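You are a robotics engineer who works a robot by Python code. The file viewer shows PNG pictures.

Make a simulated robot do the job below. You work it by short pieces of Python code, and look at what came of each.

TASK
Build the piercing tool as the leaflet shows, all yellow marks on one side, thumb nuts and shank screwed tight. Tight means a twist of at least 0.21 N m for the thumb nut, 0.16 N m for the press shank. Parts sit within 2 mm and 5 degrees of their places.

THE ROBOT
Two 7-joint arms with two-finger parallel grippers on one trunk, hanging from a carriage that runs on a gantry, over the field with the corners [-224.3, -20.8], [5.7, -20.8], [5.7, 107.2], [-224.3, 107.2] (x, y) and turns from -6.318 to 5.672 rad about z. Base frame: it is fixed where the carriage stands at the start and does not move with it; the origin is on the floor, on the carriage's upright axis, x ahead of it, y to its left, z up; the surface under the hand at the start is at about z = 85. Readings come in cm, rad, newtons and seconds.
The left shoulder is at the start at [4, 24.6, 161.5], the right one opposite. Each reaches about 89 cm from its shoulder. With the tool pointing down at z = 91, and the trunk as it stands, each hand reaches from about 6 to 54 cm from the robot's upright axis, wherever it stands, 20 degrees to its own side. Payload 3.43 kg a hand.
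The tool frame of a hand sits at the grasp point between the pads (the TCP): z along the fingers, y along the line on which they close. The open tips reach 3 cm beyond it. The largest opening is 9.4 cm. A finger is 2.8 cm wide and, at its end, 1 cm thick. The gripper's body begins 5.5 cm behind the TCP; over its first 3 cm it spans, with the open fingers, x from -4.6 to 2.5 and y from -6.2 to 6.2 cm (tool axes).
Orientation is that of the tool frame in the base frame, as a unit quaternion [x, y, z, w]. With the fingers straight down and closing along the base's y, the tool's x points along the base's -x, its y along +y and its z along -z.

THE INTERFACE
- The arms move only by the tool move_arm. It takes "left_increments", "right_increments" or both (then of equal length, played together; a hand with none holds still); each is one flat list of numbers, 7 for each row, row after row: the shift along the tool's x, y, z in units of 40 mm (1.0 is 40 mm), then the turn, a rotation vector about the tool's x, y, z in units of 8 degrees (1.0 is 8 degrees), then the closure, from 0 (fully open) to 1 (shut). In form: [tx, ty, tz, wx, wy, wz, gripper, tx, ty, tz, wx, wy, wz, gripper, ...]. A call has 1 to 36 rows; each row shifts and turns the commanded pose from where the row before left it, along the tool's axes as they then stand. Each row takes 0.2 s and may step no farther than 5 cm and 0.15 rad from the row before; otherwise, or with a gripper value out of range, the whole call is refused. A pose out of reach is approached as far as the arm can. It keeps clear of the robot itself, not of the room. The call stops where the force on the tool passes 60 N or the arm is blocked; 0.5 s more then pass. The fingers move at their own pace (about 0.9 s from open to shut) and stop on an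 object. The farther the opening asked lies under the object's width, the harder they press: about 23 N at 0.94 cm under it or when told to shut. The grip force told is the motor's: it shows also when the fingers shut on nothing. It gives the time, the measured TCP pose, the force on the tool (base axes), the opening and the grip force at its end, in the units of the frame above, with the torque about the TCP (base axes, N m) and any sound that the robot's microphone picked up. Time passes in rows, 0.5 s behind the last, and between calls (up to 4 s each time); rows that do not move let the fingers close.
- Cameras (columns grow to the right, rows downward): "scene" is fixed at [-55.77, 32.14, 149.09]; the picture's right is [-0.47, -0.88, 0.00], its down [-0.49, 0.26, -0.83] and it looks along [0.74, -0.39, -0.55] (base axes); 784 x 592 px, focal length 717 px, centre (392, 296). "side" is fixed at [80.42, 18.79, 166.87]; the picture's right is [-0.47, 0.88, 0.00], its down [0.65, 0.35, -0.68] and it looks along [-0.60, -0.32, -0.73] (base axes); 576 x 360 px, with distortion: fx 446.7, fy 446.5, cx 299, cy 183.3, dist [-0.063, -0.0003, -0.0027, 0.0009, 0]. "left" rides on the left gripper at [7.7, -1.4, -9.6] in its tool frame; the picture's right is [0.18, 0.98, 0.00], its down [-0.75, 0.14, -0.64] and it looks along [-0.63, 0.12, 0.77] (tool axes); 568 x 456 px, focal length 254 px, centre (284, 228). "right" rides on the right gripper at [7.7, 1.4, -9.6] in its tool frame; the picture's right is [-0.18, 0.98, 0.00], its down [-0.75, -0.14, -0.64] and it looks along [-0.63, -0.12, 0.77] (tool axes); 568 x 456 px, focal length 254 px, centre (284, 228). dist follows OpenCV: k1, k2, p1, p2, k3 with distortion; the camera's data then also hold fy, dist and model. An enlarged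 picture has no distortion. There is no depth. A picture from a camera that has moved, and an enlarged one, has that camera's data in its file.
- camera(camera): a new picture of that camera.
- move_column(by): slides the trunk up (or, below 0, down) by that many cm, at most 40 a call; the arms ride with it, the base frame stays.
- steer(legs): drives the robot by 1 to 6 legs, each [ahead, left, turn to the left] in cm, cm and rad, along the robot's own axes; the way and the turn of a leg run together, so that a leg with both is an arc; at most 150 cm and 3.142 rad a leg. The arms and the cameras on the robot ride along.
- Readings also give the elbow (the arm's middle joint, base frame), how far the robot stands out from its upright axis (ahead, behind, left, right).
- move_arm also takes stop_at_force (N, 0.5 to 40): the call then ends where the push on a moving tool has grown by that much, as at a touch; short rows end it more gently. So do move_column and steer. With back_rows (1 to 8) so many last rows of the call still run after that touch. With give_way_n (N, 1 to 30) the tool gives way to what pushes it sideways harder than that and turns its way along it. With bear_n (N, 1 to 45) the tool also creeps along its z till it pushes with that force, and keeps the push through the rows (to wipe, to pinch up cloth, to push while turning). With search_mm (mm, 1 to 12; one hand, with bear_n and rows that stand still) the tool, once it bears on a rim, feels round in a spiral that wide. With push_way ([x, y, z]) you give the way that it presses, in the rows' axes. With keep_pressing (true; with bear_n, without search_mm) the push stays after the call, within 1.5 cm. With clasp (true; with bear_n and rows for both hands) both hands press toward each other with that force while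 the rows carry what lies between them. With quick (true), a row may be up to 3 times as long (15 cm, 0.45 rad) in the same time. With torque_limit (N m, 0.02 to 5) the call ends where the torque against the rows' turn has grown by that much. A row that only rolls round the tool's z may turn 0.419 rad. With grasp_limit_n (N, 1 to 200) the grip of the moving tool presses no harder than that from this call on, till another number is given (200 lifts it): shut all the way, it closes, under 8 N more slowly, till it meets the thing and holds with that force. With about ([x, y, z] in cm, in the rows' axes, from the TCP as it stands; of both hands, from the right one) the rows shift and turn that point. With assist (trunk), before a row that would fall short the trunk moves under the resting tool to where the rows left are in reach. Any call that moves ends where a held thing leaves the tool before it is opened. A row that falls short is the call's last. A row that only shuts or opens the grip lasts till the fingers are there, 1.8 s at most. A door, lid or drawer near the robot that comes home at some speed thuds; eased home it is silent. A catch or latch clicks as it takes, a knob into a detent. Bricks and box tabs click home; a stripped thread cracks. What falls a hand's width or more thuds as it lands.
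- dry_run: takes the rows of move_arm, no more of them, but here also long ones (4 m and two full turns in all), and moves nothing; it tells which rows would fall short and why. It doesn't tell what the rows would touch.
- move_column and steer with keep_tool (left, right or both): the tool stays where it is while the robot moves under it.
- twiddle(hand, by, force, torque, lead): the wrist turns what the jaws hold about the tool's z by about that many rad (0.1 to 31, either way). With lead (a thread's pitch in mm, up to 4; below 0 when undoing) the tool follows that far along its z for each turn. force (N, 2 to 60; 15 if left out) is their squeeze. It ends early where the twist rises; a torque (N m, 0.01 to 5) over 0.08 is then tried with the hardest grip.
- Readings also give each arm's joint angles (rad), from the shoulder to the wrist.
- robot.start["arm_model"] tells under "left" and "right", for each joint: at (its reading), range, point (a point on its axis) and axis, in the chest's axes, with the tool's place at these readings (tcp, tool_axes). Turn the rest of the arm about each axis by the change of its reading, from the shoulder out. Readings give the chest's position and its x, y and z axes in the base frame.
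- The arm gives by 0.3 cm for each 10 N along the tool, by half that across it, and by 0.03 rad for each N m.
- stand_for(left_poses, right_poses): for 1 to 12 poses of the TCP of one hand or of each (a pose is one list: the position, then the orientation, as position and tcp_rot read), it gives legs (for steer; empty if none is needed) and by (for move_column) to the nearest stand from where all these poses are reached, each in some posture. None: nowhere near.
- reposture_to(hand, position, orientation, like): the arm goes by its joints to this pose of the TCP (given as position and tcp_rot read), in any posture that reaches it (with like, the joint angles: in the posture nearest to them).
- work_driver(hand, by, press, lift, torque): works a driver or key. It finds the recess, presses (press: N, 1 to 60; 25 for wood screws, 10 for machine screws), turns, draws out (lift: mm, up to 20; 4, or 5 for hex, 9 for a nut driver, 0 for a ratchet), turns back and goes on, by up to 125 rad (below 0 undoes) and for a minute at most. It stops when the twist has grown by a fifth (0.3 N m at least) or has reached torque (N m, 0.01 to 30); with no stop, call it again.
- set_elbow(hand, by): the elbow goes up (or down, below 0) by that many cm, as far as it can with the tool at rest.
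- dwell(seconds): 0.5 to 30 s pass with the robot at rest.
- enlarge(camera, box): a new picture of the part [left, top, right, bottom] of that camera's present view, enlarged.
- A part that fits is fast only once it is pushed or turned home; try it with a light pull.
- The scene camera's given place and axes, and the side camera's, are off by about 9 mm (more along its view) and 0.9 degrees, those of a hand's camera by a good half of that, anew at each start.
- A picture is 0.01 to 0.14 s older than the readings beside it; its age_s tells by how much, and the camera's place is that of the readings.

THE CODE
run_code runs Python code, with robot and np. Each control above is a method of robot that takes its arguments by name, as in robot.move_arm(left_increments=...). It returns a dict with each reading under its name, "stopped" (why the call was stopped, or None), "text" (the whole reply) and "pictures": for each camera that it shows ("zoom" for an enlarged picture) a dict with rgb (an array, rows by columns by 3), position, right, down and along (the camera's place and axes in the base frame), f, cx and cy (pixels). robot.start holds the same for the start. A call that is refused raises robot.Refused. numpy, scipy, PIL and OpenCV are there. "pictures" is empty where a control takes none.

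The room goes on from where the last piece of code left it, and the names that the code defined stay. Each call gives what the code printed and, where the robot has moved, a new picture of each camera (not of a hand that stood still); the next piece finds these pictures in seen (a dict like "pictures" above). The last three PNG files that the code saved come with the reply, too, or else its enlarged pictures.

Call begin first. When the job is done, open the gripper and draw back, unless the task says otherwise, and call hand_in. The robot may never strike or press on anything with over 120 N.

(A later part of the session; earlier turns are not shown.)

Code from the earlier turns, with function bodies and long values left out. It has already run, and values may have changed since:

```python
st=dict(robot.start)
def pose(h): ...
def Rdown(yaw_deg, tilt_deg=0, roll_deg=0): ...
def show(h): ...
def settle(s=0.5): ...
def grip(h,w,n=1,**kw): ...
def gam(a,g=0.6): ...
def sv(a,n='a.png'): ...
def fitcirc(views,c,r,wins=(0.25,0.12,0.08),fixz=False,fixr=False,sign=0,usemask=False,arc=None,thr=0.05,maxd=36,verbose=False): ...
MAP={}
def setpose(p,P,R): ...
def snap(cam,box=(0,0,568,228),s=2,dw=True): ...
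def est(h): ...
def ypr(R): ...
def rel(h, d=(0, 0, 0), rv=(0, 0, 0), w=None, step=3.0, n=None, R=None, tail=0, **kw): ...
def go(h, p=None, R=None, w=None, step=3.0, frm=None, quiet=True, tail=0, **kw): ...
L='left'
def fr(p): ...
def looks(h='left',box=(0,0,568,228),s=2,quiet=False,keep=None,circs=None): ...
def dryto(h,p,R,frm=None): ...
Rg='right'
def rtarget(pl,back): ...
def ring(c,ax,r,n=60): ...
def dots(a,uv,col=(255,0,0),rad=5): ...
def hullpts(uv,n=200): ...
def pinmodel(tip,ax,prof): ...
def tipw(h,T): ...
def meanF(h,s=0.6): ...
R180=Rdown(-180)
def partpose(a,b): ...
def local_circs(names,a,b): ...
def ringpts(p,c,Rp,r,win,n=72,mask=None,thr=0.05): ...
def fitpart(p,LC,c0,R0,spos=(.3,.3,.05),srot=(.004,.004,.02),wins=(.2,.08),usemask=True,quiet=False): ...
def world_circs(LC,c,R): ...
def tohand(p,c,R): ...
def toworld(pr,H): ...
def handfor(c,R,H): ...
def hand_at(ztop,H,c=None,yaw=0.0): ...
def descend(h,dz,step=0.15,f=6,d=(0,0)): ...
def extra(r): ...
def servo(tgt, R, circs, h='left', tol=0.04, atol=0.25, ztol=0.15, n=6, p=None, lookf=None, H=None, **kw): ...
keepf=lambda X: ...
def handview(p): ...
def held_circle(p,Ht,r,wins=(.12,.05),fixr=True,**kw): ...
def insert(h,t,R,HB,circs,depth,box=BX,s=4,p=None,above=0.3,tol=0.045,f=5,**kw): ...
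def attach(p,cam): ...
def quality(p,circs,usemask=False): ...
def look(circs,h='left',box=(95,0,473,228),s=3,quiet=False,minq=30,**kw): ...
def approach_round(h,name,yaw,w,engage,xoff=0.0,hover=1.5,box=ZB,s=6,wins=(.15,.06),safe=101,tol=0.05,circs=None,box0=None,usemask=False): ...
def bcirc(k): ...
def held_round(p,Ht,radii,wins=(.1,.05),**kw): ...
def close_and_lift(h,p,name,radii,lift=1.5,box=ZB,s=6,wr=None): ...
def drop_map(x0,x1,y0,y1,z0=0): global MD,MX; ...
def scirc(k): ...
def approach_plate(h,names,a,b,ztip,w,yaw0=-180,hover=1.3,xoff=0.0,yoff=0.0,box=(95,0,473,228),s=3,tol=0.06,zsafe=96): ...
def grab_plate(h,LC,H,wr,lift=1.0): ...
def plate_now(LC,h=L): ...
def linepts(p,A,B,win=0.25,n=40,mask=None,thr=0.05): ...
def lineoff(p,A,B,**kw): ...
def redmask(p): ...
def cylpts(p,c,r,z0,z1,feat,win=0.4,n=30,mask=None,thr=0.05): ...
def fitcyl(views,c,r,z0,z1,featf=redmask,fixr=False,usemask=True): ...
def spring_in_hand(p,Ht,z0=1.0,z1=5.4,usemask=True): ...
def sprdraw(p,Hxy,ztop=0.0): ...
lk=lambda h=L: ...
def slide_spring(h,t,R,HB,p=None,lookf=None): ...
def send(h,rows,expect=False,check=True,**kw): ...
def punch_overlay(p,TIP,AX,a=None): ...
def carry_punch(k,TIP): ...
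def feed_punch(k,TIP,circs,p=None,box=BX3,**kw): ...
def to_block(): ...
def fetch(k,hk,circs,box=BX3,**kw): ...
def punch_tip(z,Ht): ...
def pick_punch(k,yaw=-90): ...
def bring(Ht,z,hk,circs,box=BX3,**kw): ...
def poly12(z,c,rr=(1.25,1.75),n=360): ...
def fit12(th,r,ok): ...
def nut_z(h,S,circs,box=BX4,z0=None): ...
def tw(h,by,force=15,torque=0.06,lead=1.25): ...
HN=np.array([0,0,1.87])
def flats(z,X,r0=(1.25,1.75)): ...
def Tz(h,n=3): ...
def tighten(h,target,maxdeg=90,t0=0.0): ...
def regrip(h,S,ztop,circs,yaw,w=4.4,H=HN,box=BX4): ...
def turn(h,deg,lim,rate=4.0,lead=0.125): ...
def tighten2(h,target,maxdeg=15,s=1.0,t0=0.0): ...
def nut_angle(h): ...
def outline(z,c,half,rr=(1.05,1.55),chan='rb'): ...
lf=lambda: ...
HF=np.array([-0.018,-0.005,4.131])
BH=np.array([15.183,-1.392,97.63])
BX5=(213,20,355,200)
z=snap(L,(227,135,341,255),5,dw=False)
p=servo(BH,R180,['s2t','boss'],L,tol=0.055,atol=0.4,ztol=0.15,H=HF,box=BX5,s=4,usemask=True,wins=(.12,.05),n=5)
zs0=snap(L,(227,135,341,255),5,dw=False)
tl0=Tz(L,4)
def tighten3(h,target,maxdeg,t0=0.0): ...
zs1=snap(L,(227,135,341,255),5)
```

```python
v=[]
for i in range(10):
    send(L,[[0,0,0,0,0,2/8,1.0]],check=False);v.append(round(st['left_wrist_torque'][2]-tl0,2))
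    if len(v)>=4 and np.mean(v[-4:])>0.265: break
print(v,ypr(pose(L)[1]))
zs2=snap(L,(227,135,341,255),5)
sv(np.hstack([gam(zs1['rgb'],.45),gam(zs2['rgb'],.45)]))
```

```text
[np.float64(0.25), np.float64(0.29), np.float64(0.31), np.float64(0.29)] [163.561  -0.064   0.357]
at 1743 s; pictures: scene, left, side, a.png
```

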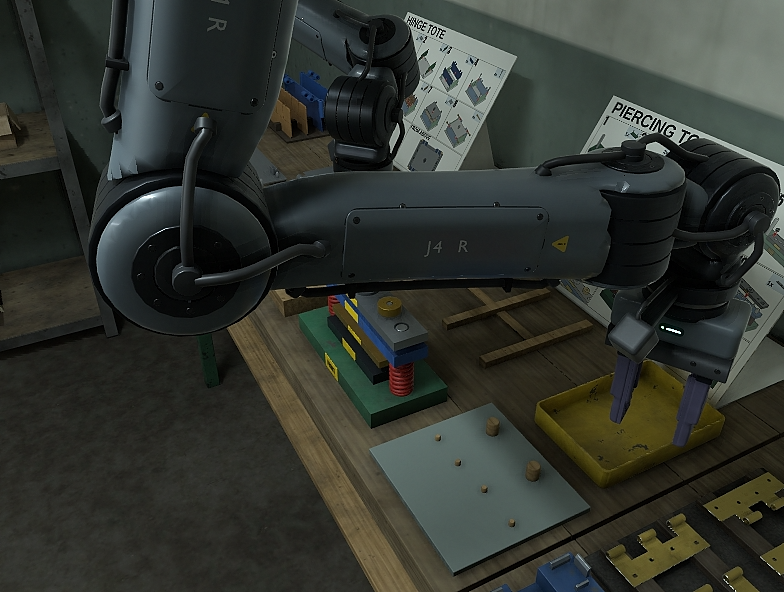

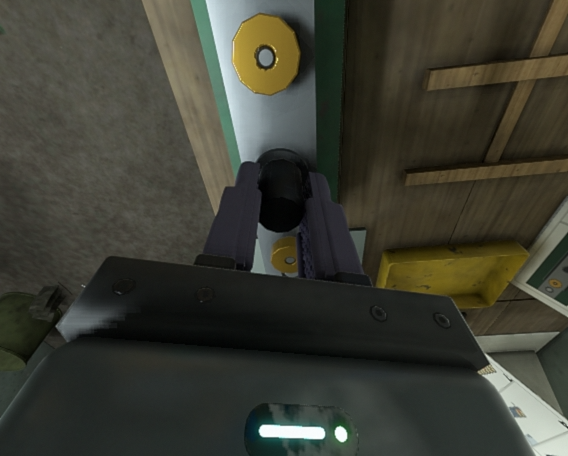

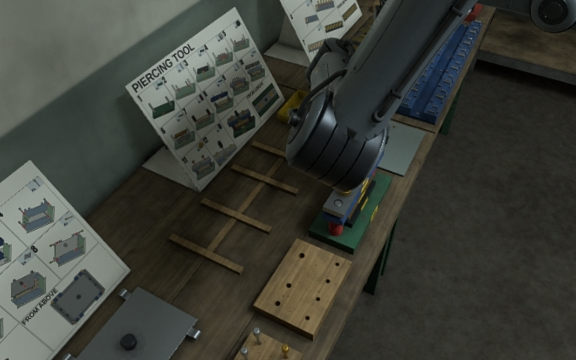

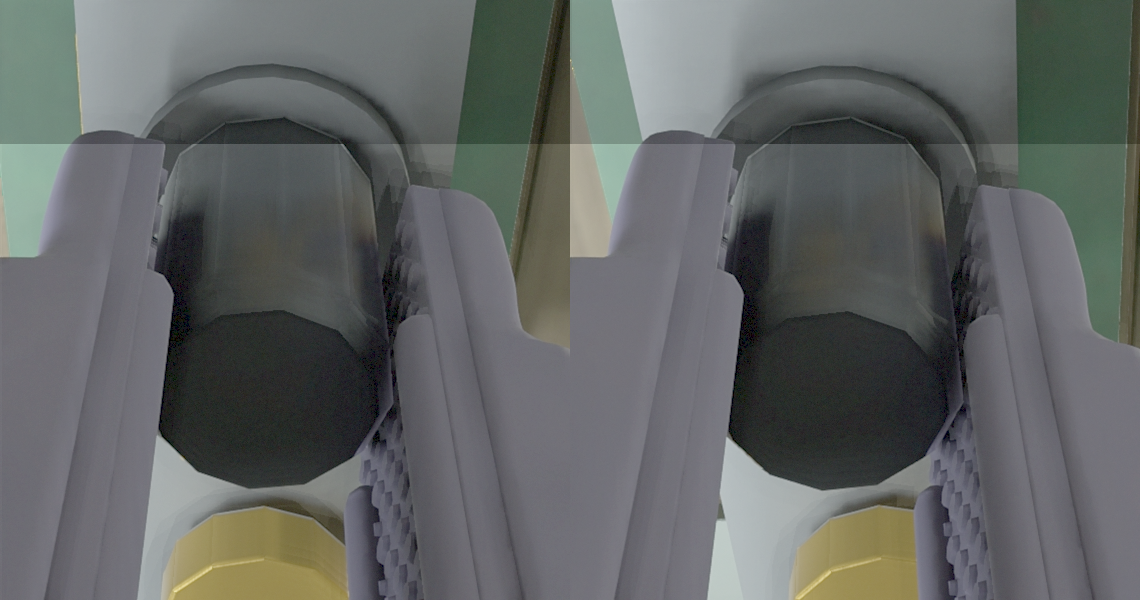

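```python
grip(L,4.4,2)
rel(L,(0,0,3.2),step=.6,stop_at_force=4);rel(L,(0,0,1.5),step=1)
def recheck(S,name,target=0.31):
    go(L,[S[0],S[1],106.5],R180)
    go(L,[S[0],S[1],102.5],R180,step=1,stop_at_force=4)
    p=look([name],box=(227,125,341,225),s=5,wins=(.15,.05),quiet=True)
    t=np.array([S[0],S[1],98.68]);rel(L,t-p['P']-p['Rt'].apply(HN),R=p['Rt'],step=.5,stop_at_force=4)
    p=servo(t,R180,[name],L,tol=0.06,atol=0.5,ztol=0.12,H=HN,box=(227,125,341,225),s=5,wins=(.12,.05),n=4)
    t0=Tz(L,4);grip(L,0,2);a0,_=nut_angle(L);v=[]
    for i in range(10):
        send(L,[[0,0,0,0,0,2/8,1.0]],check=False);v.append(round(float(st['left_wrist_torque'][2]-t0),2))
        if len(v)>=4 and np.mean(v[-4:])>target: break
    a1,z=nut_angle(L);print(name,'zero %.3f'%t0,v,'slip in pads %.1f of %d deg'%((a1-a0+15)%30-15,2*len(v)),'w',st['left_grip_width'])
    grip(L,4.4,2);rel(L,(0,0,2),step=.5,stop_at_force=4);rel(L,(0,0,4),step=1)
    return z
za=recheck(MAP['s2t'],'s2t')
sv(gam(za['rgb'],.6))
```

```text
servo err [ 0.063 -0.01   0.101] [-0.191 -0.085 -0.012]
   servo err [-0.031  0.026 -0.069] [-0.212 -0.112 -0.001]
s2t zero -0.012 [0.28, 0.34, 0.32, 0.38] slip in pads 0.3 of 8 deg w 2.87
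at 1763 s; pictures: scene, left, side, a.png
```

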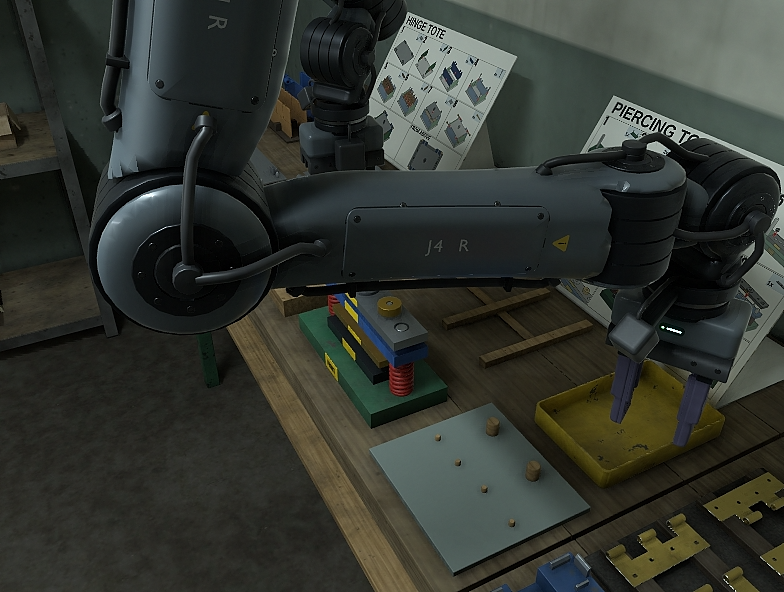

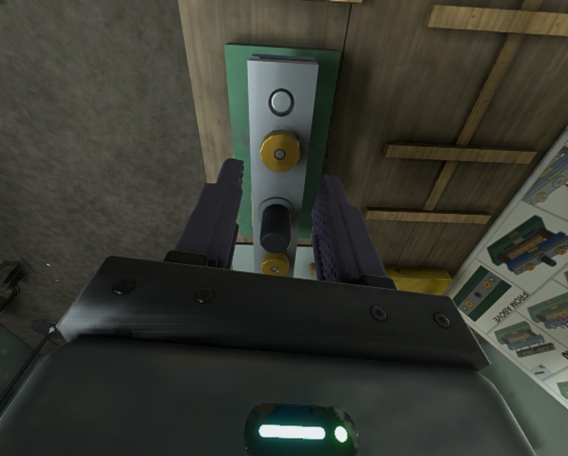

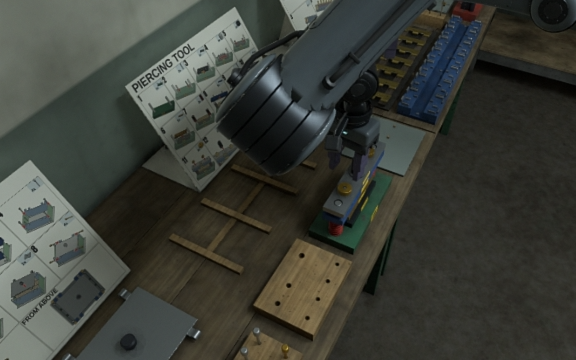

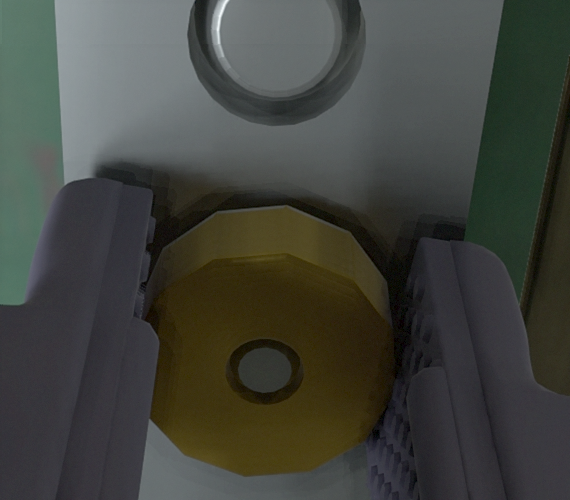

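```python
print(est(L)[0])
zb=recheck(MAP['s1t'],'s1t',target=0.30)
sv(gam(zb['rgb'],.6))
```

```text
[ 21.636  -1.553 106.552]
   servo err [-0.025 -0.017  0.081] [-0.04  -0.011  0.219]
s1t zero 0.003 [0.26, 0.28, 0.27, 0.28, 0.24, 0.15, 0.23, 0.18, 0.15, 0.15] slip in pads -13.2 of 20 deg w 2.87
at 1781 s; pictures: scene, left, side, a.png
```

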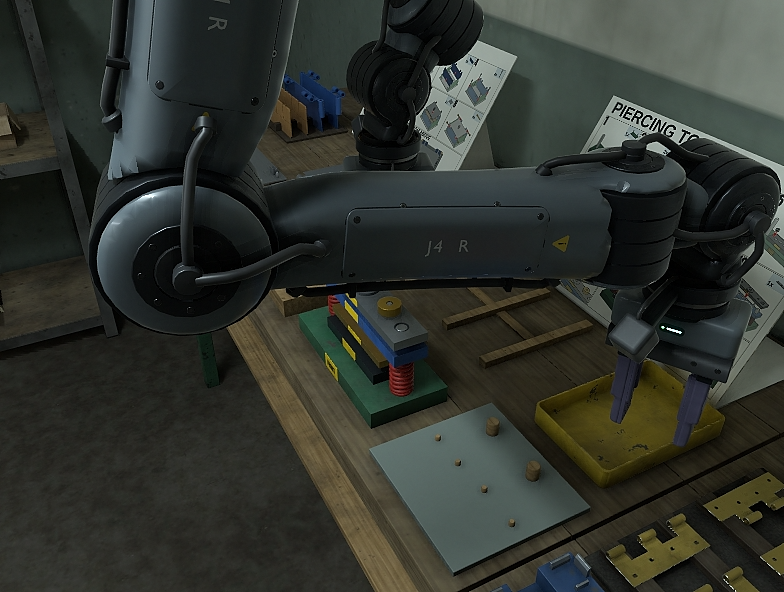

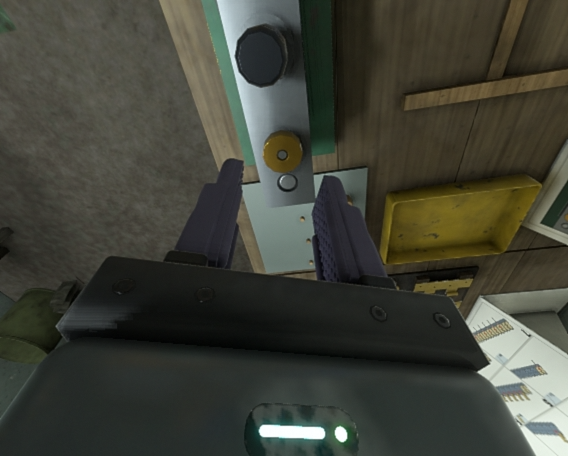

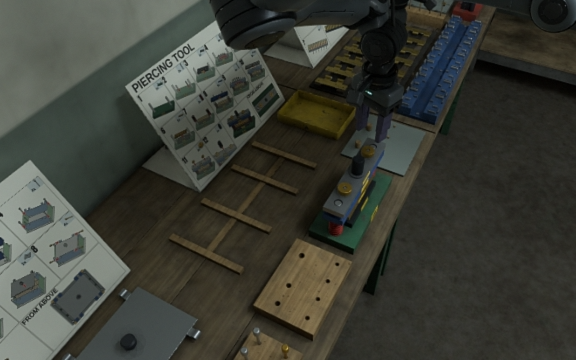

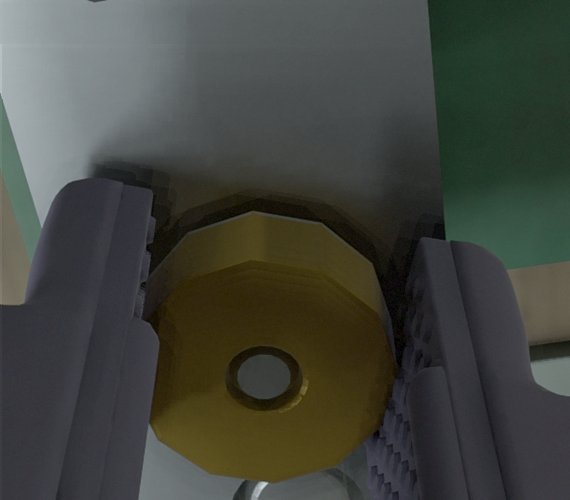

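```python
S=MAP['s1t'];P,R=est(L);print(P,ypr(R))
go(L,[S[0],S[1],102.5],R,step=1,stop_at_force=4)
p=look(['s1t'],box=(227,125,341,225),s=5,wins=(.15,.05),quiet=True)
fl=flats(p,np.array([S[0],S[1],98.68]));print('flats',fl)
yw=180+fl[0] if fl[0]<15 else 150+fl[0]
R=Rdown(yw);t=np.array([S[0],S[1],98.68])
go(L,[S[0],S[1],102.5],R,frm=fr(p))
p=look(['s1t'],box=(227,125,341,225),s=5,wins=(.15,.05),quiet=True)
rel(L,t-p['P']-p['Rt'].apply(HN),R=p['Rt'],step=.5,stop_at_force=4)
p=servo(t,R,['s1t'],L,tol=0.06,atol=0.5,ztol=0.12,H=HN,box=(227,125,341,225),s=5,wins=(.12,.05),n=4)
t0=Tz(L,4);grip(L,0,2);a0,zA=nut_angle(L);v=[]
for i in range(6):
    r=send(L,[[0,0,0,0,0,1.5/8,1.0]],check=False);v.append(round(float(st['left_wrist_torque'][2]-t0),2))
    if len(v)>=4 and np.mean(v[-3:])>0.31: break
a1,zB=nut_angle(L);print('zero %.3f'%t0,v,'flats in hand',a0,a1,'turned',1.5*len(v),'w',st['left_grip_width'])
sv(np.hstack([gam(zA['rgb'],.6),gam(zB['rgb'],.6)]))
```

```text
[  8.934  -1.415 106.604] [160.308  -0.153  -0.168]
flats (np.float64(10.165587899585368), array([ 1.44 , -0.01 , -0.002]), np.float64(0.0016258037532797314))
   servo err [-0.017  0.072 -0.049] [-0.026 -0.198  0.11 ]
   servo err [-0.076 -0.017  0.041] [-0.045 -0.243  0.148]
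   servo err [ 0.007 -0.065  0.038] [ 0.014 -0.217  0.142]
   servo err [ 0.046  0.02  -0.084] [ 0.018 -0.251  0.149]
zero -0.010 [0.22, 0.2, 0.21, 0.17, 0.17, 0.2] flats in hand 0.27116148529576023 8.590077970172796 turned 9.0 w 2.87
at 1797 s; pictures: scene, left, side, a.png
```

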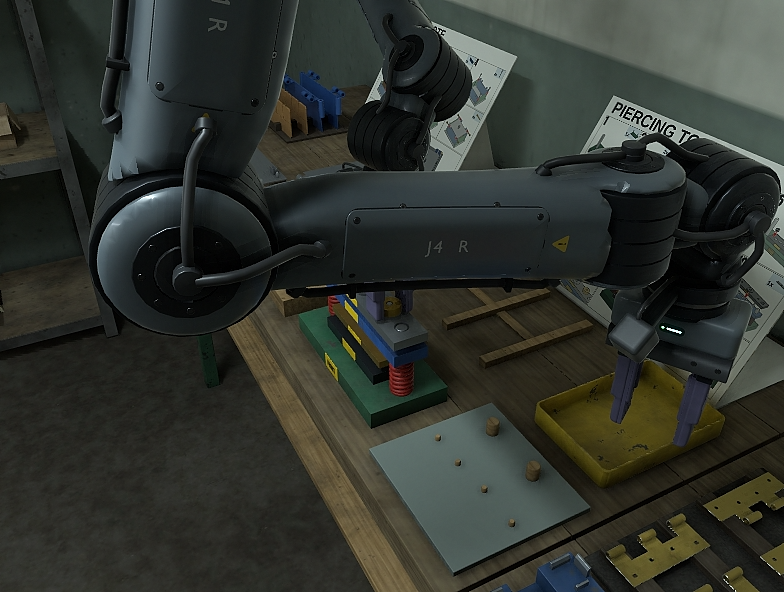

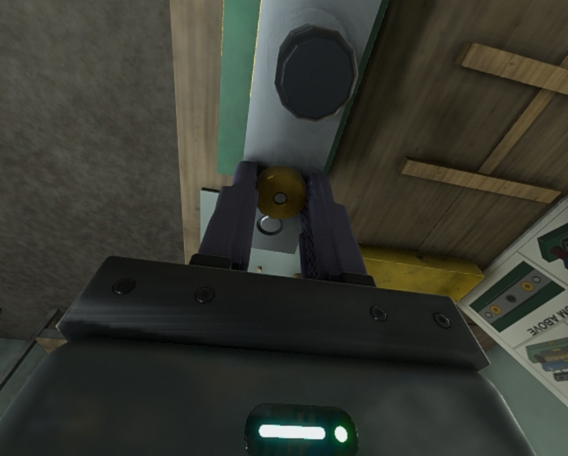

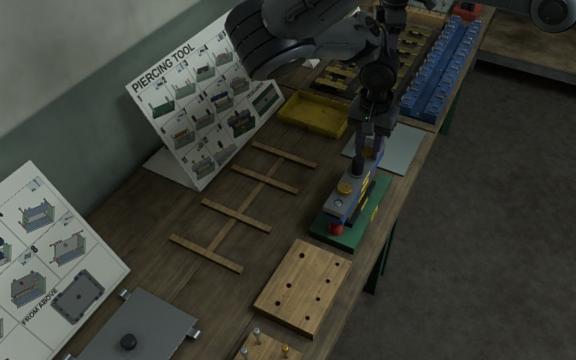

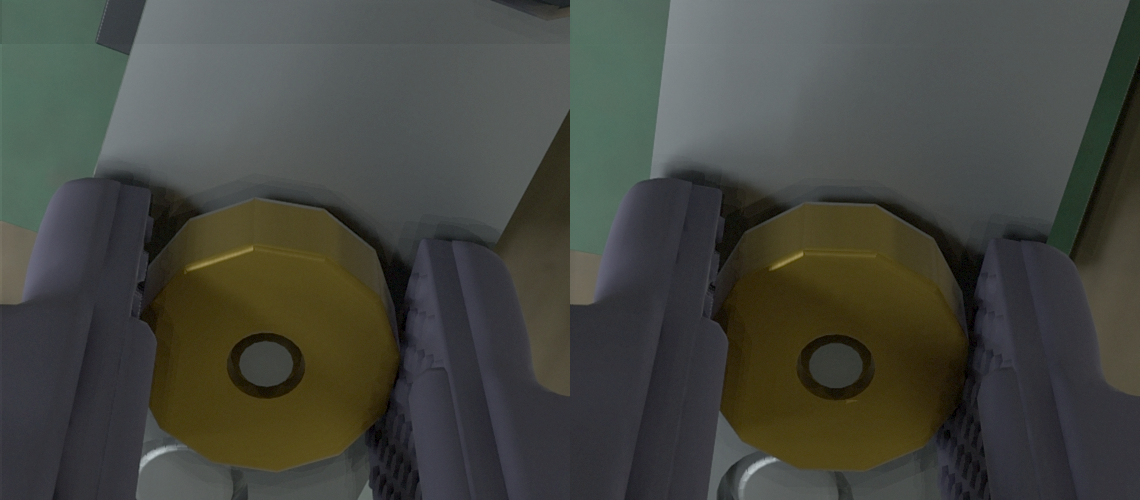

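```python
log=[]
for k in range(4):
    v=[]
    for i in range(2):
        r=send(L,[[0,0,0,0,0,2/8,1.0]],check=False);v.append(round(float(st['left_wrist_torque'][2]-t0),2))
    a,zC=nut_angle(L);yw=ypr(est(L)[1])[0]
    print(v,'flats in hand %.1f'%a,'world %.1f'%((a+yw)%30),'F',st['left_ft_force'],'T',st['left_wrist_torque'],'gf',st['left_gripper_force'],st['left_grip_width'])
    if np.mean(v)>0.32: break
sv(gam(zC['rgb'],.6))
```

```text
[0.18, 0.23] flats in hand 11.7 world 8.9 F [-0.3, -1.1, 1.4] T [0.05, 0.05, 0.17] gf 23.5 2.88
[0.27, 0.31] flats in hand 14.7 world 8.1 F [-0.2, 0.0, 0.6] T [-0.02, 0.01, 0.17] gf 23.0 2.89
[0.33, 0.28] flats in hand 17.3 world 6.7 F [0.9, -0.3, 1.1] T [-0.03, 0.0, 0.15] gf 22.6 2.89
[0.28, 0.2] flats in hand 20.7 world 6.0 F [0.2, -0.8, -0.4] T [0.0, 0.02, 0.14] gf 22.9 2.86
at 1803 s; pictures: scene, left, side, a.png
```

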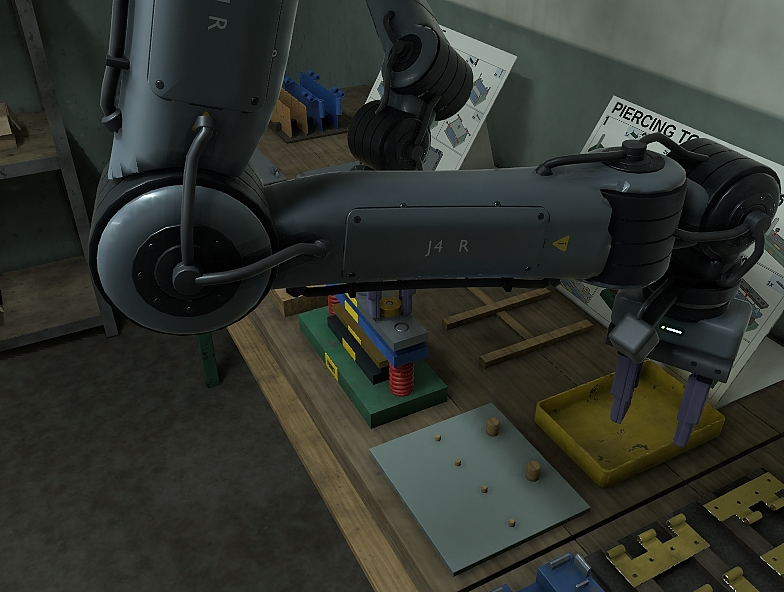

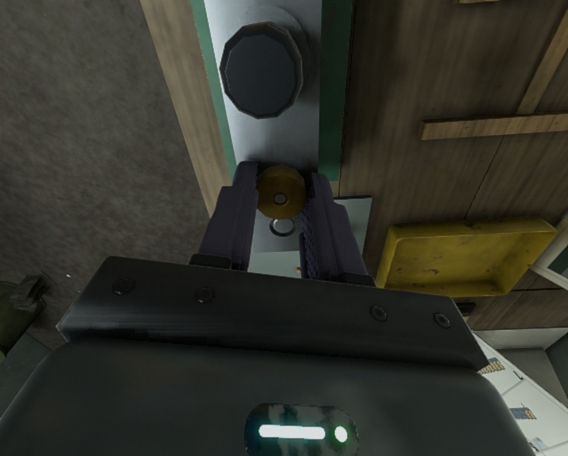

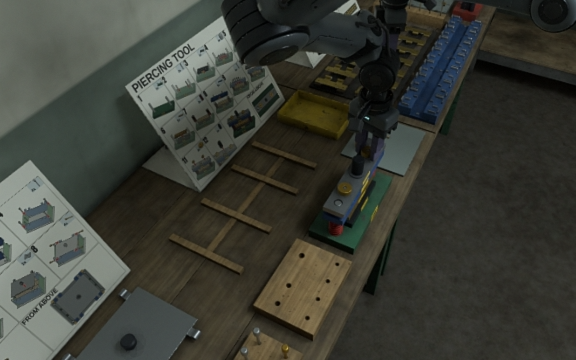

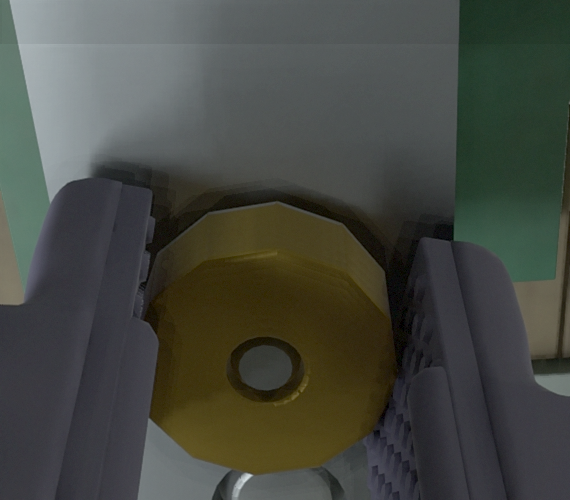

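```python
grip(L,4.6,2);rel(L,(0,0,2),step=.5,stop_at_force=4);rel(L,(0,0,5),step=1)
go(L,[15,-6.5,108],Rdown(-130));go(L,[15,-6.5,108],Rdown(-100))
V=[looks(L,box=(30,0,530,228),s=3)]
go(L,[15,-1,110],Rdown(-100));V.append(looks(L,box=(60,0,500,228),s=3))
for k,c in dict(GA=MAP['GA'],GB=MAP['GB'],s1=MAP['s1t'],s2=MAP['s2t'],n1=[8.783,-1.388,98.7,.437],n2=[21.57,-1.43,98.7,.437],shank=[15.18,-1.39,101.43,1.15]).items():
    print(k,fitcirc(V,c[:3],c[3],wins=(.07,.04),fixr=True,usemask=True))
sv(gam(V[0]['rgb'],.6));sv(gam(V[1]['rgb'],.6),'b.png')
```

```text
sift 206 med 0.31 corr [ 0.028  0.018 -0.03 ] [ 0.025  0.027 -0.007] -> P [ 14.986  -6.412 107.96 ] ypr [-100.137   -0.078    0.233]
  sift 169 med 0.23 corr [ 0.018  0.026 -0.057] [ 0.043  0.018 -0.013] -> P [ 15.147  -1.18  109.959] ypr [-100.16    -0.071    0.216]
GA (array([ 5.574, -1.334, 97.213,  0.93 ]), (144, 144, 0.0024))
GB (array([24.734, -1.388, 97.214,  0.93 ]), (144, 144, 0.0026))
s1 (array([ 8.809, -1.407, 98.659,  0.296]), (144, 144, 0.0013))
s2 (array([21.584, -1.431, 98.66 ,  0.296]), (144, 144, 0.0022))
n1 (array([ 8.802, -1.411, 98.681,  0.437]), (144, 144, 0.0023))
n2 (array([21.59 , -1.432, 98.679,  0.437]), (144, 144, 0.0022))
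shank (array([ 15.178,  -1.426, 101.408,   1.15 ]), (119, 121, 0.0134))
at 1812 s; pictures: scene, left, side, a.png, b.png
```

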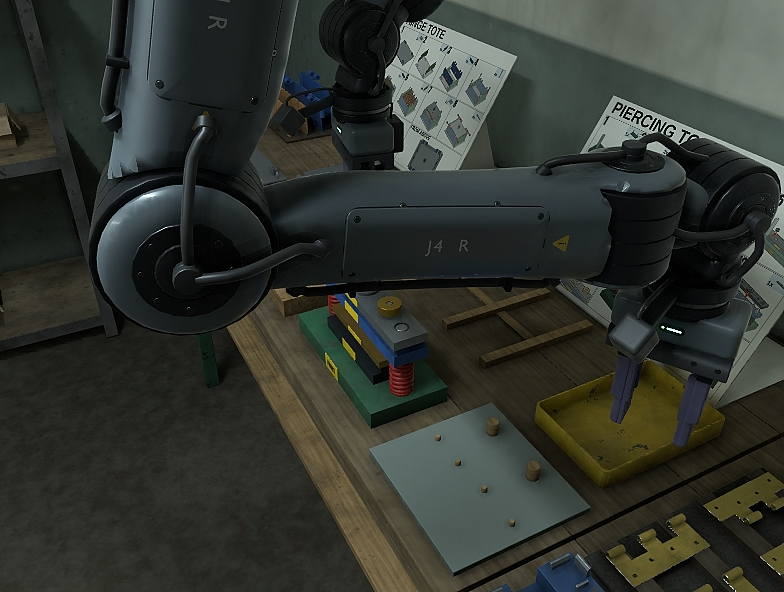

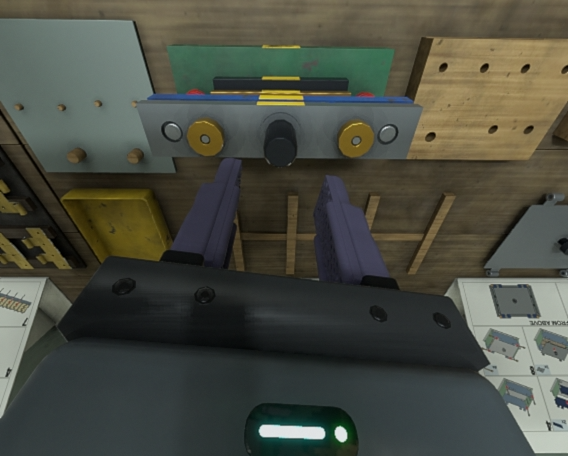

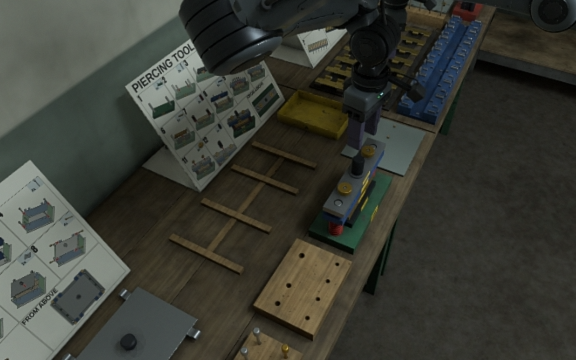

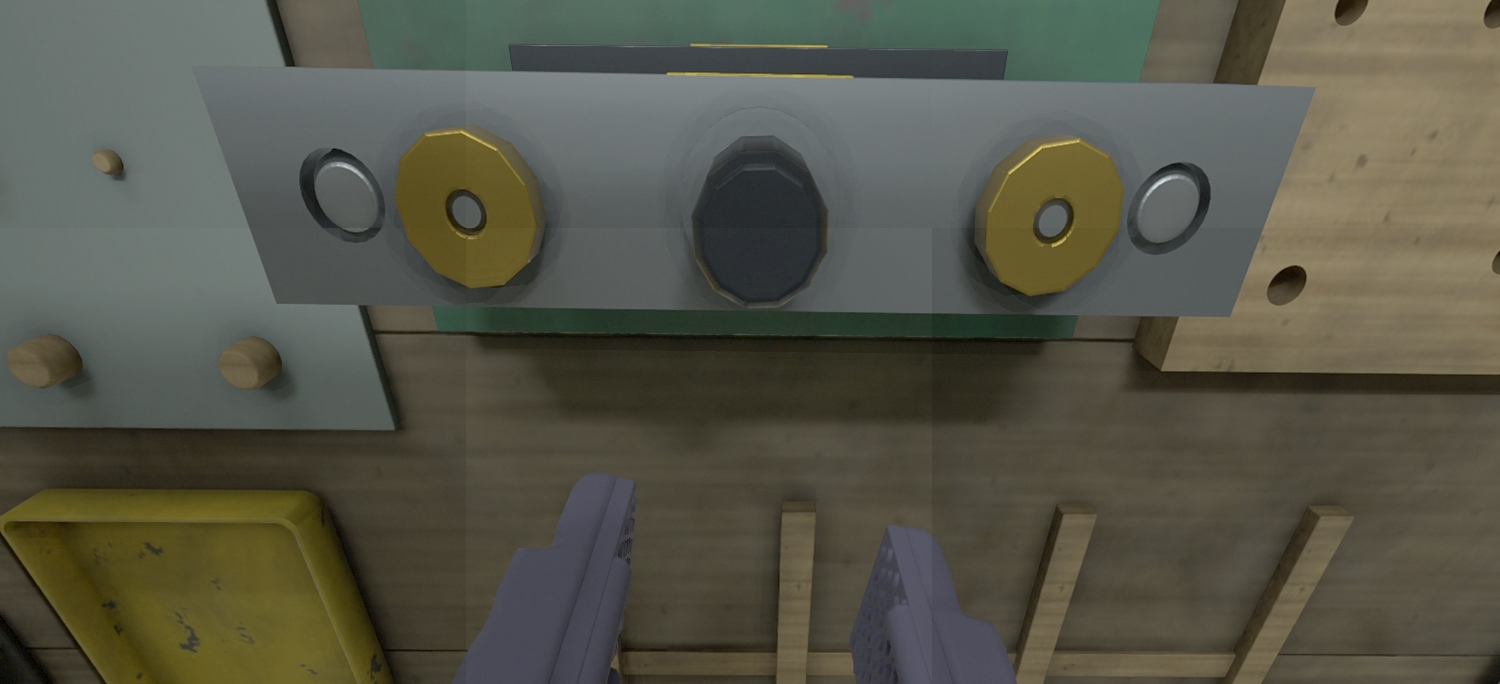

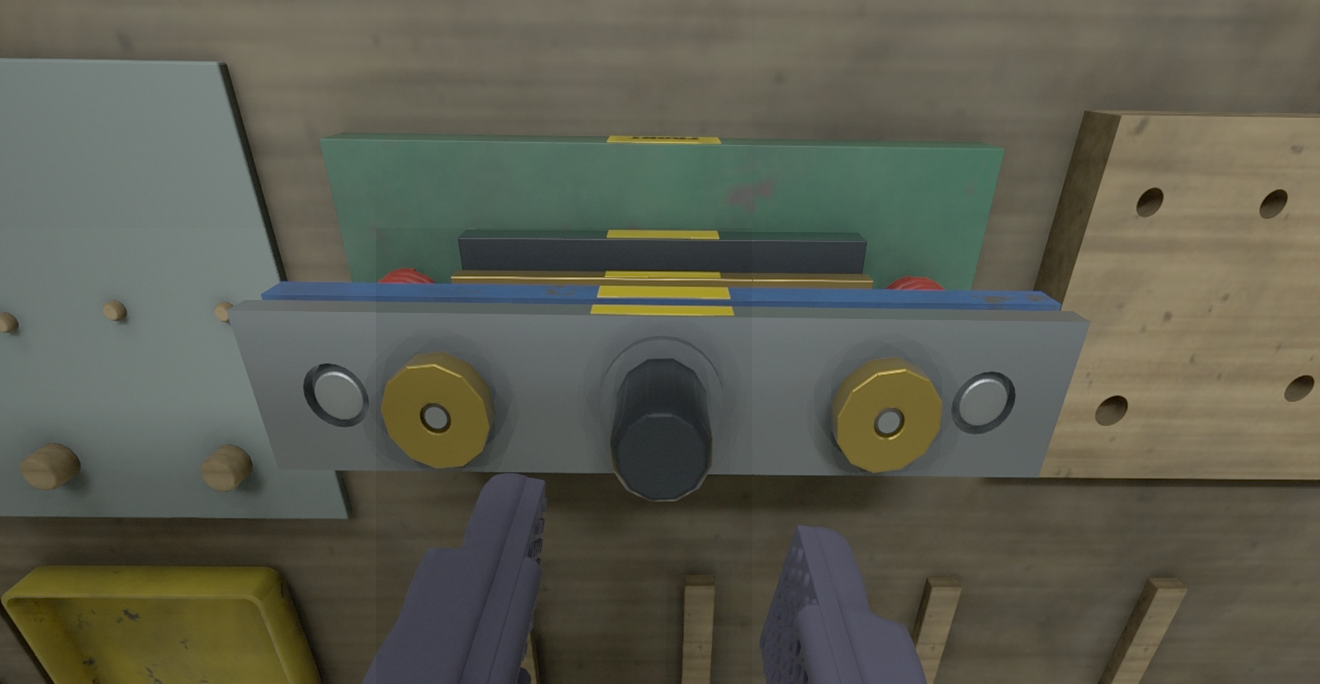

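```python
go(L,[40,-10,112],Rdown(-130),w=8)
go(Rg,[-25,-10,112],Rdown(-60),w=8)
print(dryto(Rg,[-45,-2,114],Rdown(-90)))
go(Rg,[-42,-12,116],Rdown(-70))
sv(gam(robot.enlarge(camera='scene',box=[280,255,470,435])['pictures']['zoom']['rgb'],.65))
sv(gam(robot.enlarge(camera='scene',box=[590,255,740,395])['pictures']['zoom']['rgb'],.65),'b.png')
sv(gam(robot.enlarge(camera='side',box=[285,135,425,260])['pictures']['zoom']['rgb'],.65),'c.png')
```

```text
every row is in reach
at 1817 s; pictures: scene, right, left, side, a.png, b.png, c.png
```

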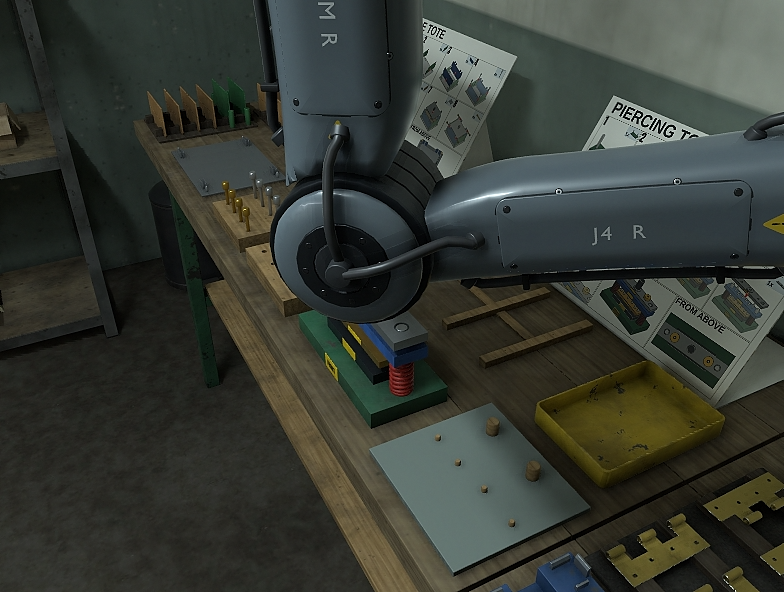

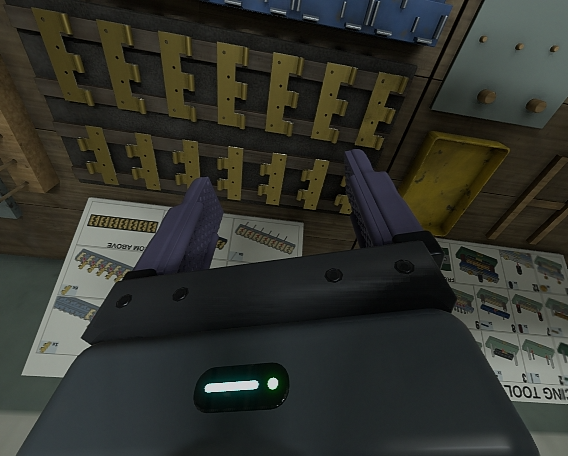

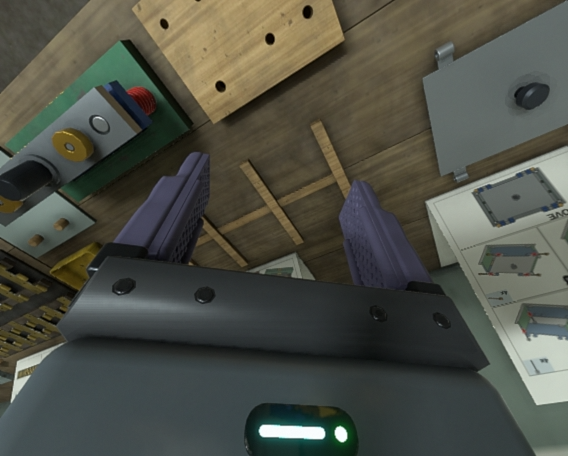

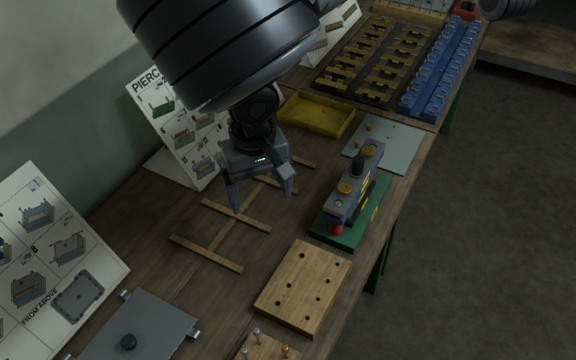

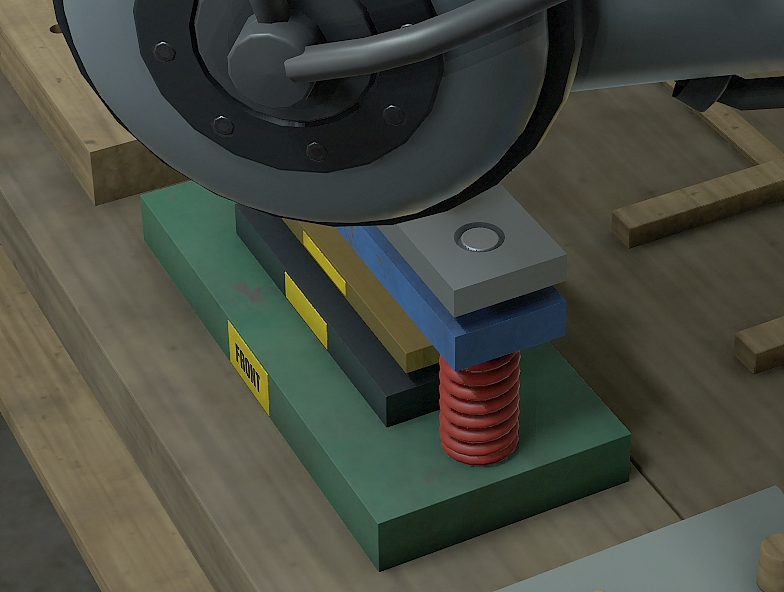

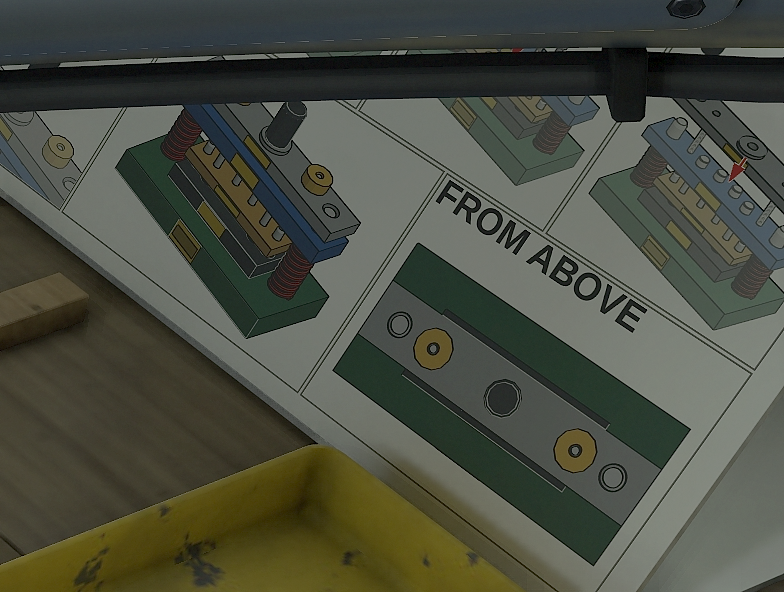

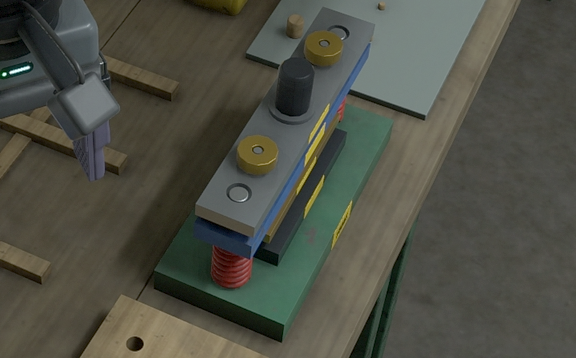

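```python
R=Rdown(-110)
print(dryto(Rg,[-8,11,104],R),dryto(Rg,[-8,11,94],R))
go(Rg,[-8,11,106],R,w=4)
go(Rg,[-8,11,94],R,step=2,stop_at_force=5)
settle()
z=robot.enlarge(camera='right',box=[400,130,568,300])['pictures']['zoom'];sv(gam(z['rgb'],.55))
```

```text
every row is in reach right hand would fall short: row 8, 9, 10, 11, 12, 13, 14, 15, 16 (row 8: the arm would meet the robot's body; short by 1.0 cm and 0.017 rad; another posture of the arm reaches the last pose; with assist the robot looks for a place from which the rows are in reach)
at 1826 s; pictures: scene, right, side, a.png
```

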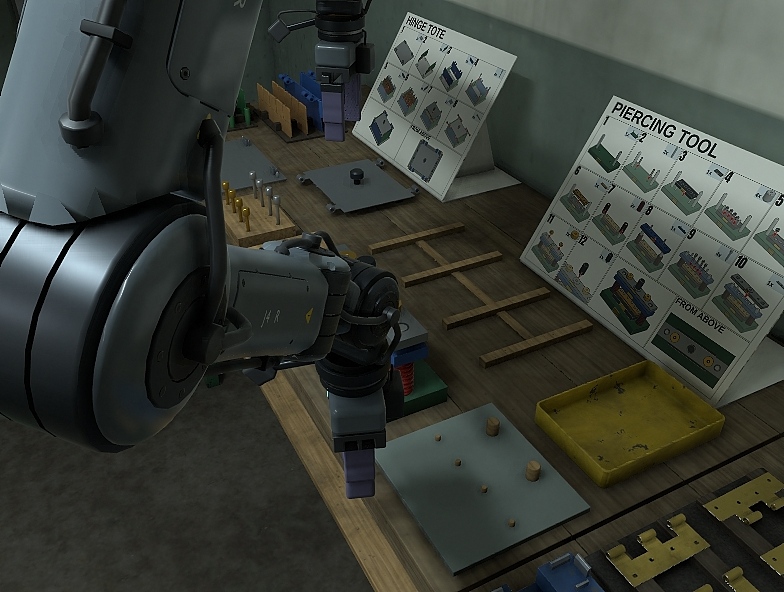

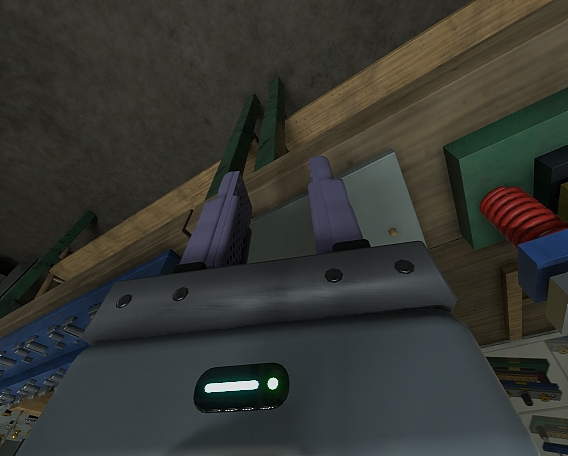

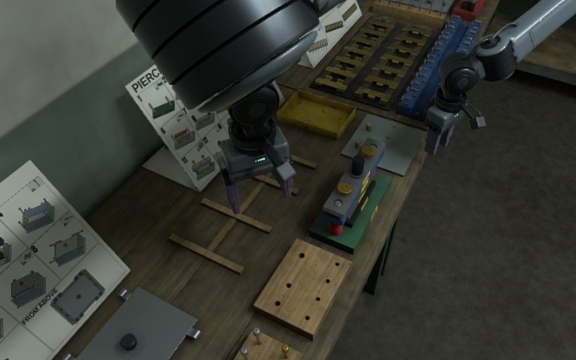

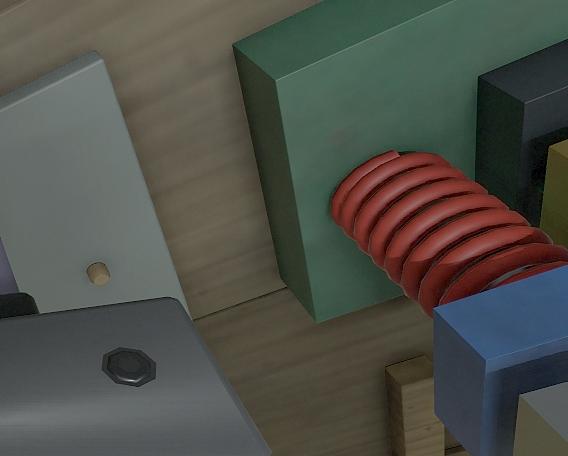

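```python
go(Rg,[-8,11,94],Rdown(-84),stop_at_force=5)
settle()
z=robot.enlarge(camera='right',box=[420,200,568,350])['pictures']['zoom'];sv(np.rot90(gam(z['rgb'],.5),2).copy())
```

```text
at 1828 s; pictures: scene, right, side, a.png
```

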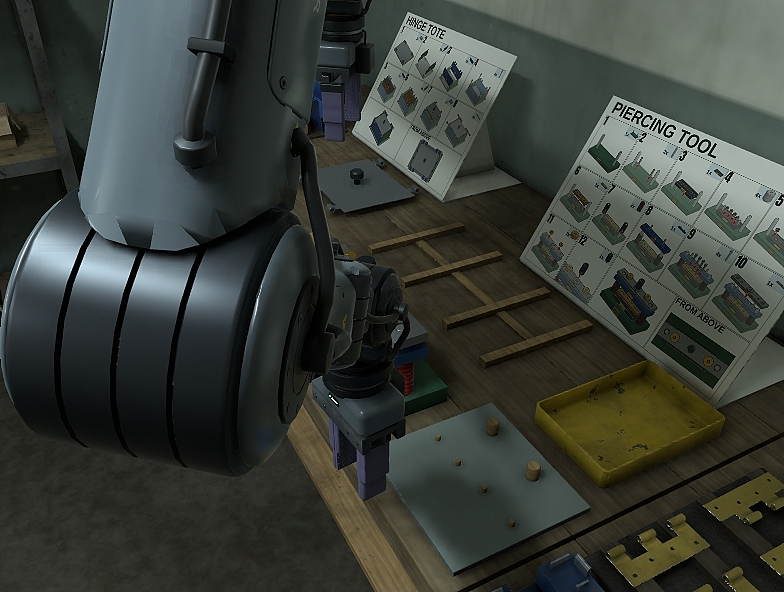

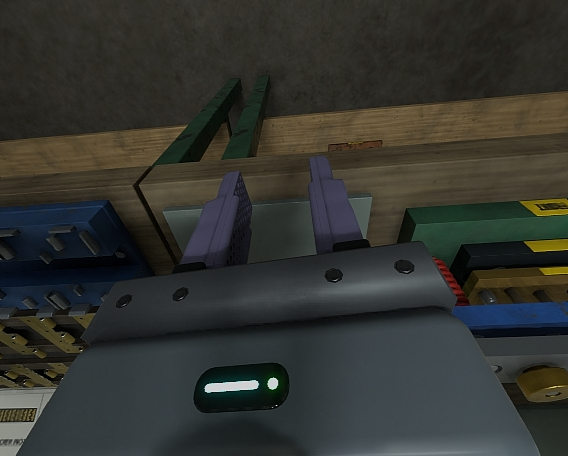

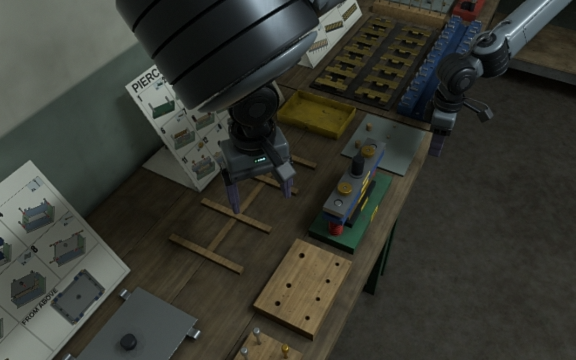

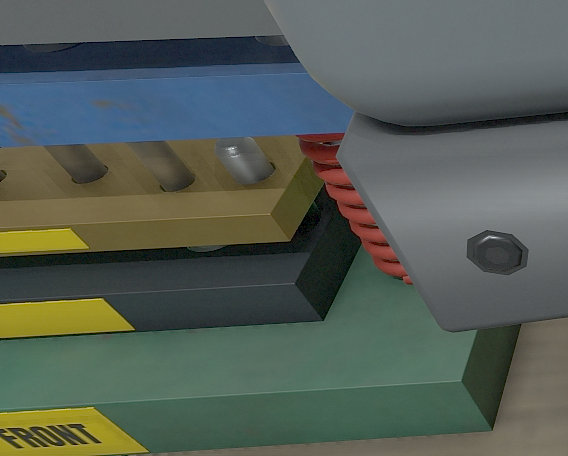

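```python
rel(Rg,(0,0,14),step=2,stop_at_force=6)
go(Rg,[-25,-8,112],Rdown(-70),w=8)
settle();show(L);show(Rg)
sv(gam(robot.enlarge(camera='side',box=[270,115,450,275])['pictures']['zoom']['rgb'],.65))
```

```text
left t 1836.4 p [ 39.85  -9.8  111.84] ypr [-130.098    0.193   -0.415] F [1.6, 0.4, 0.7] T [-0.01, 0.06, 0.02] w 7.96 gf 0.0 stop None
right t 1836.4 p [-25.01  -7.79 111.91] ypr [-70.21   -0.215   0.291] F [0.5, 0.1, -0.3] T [0.01, 0.03, -0.01] w 7.97 gf 0.0 stop None
at 1836 s; pictures: scene, right, side, a.png
```

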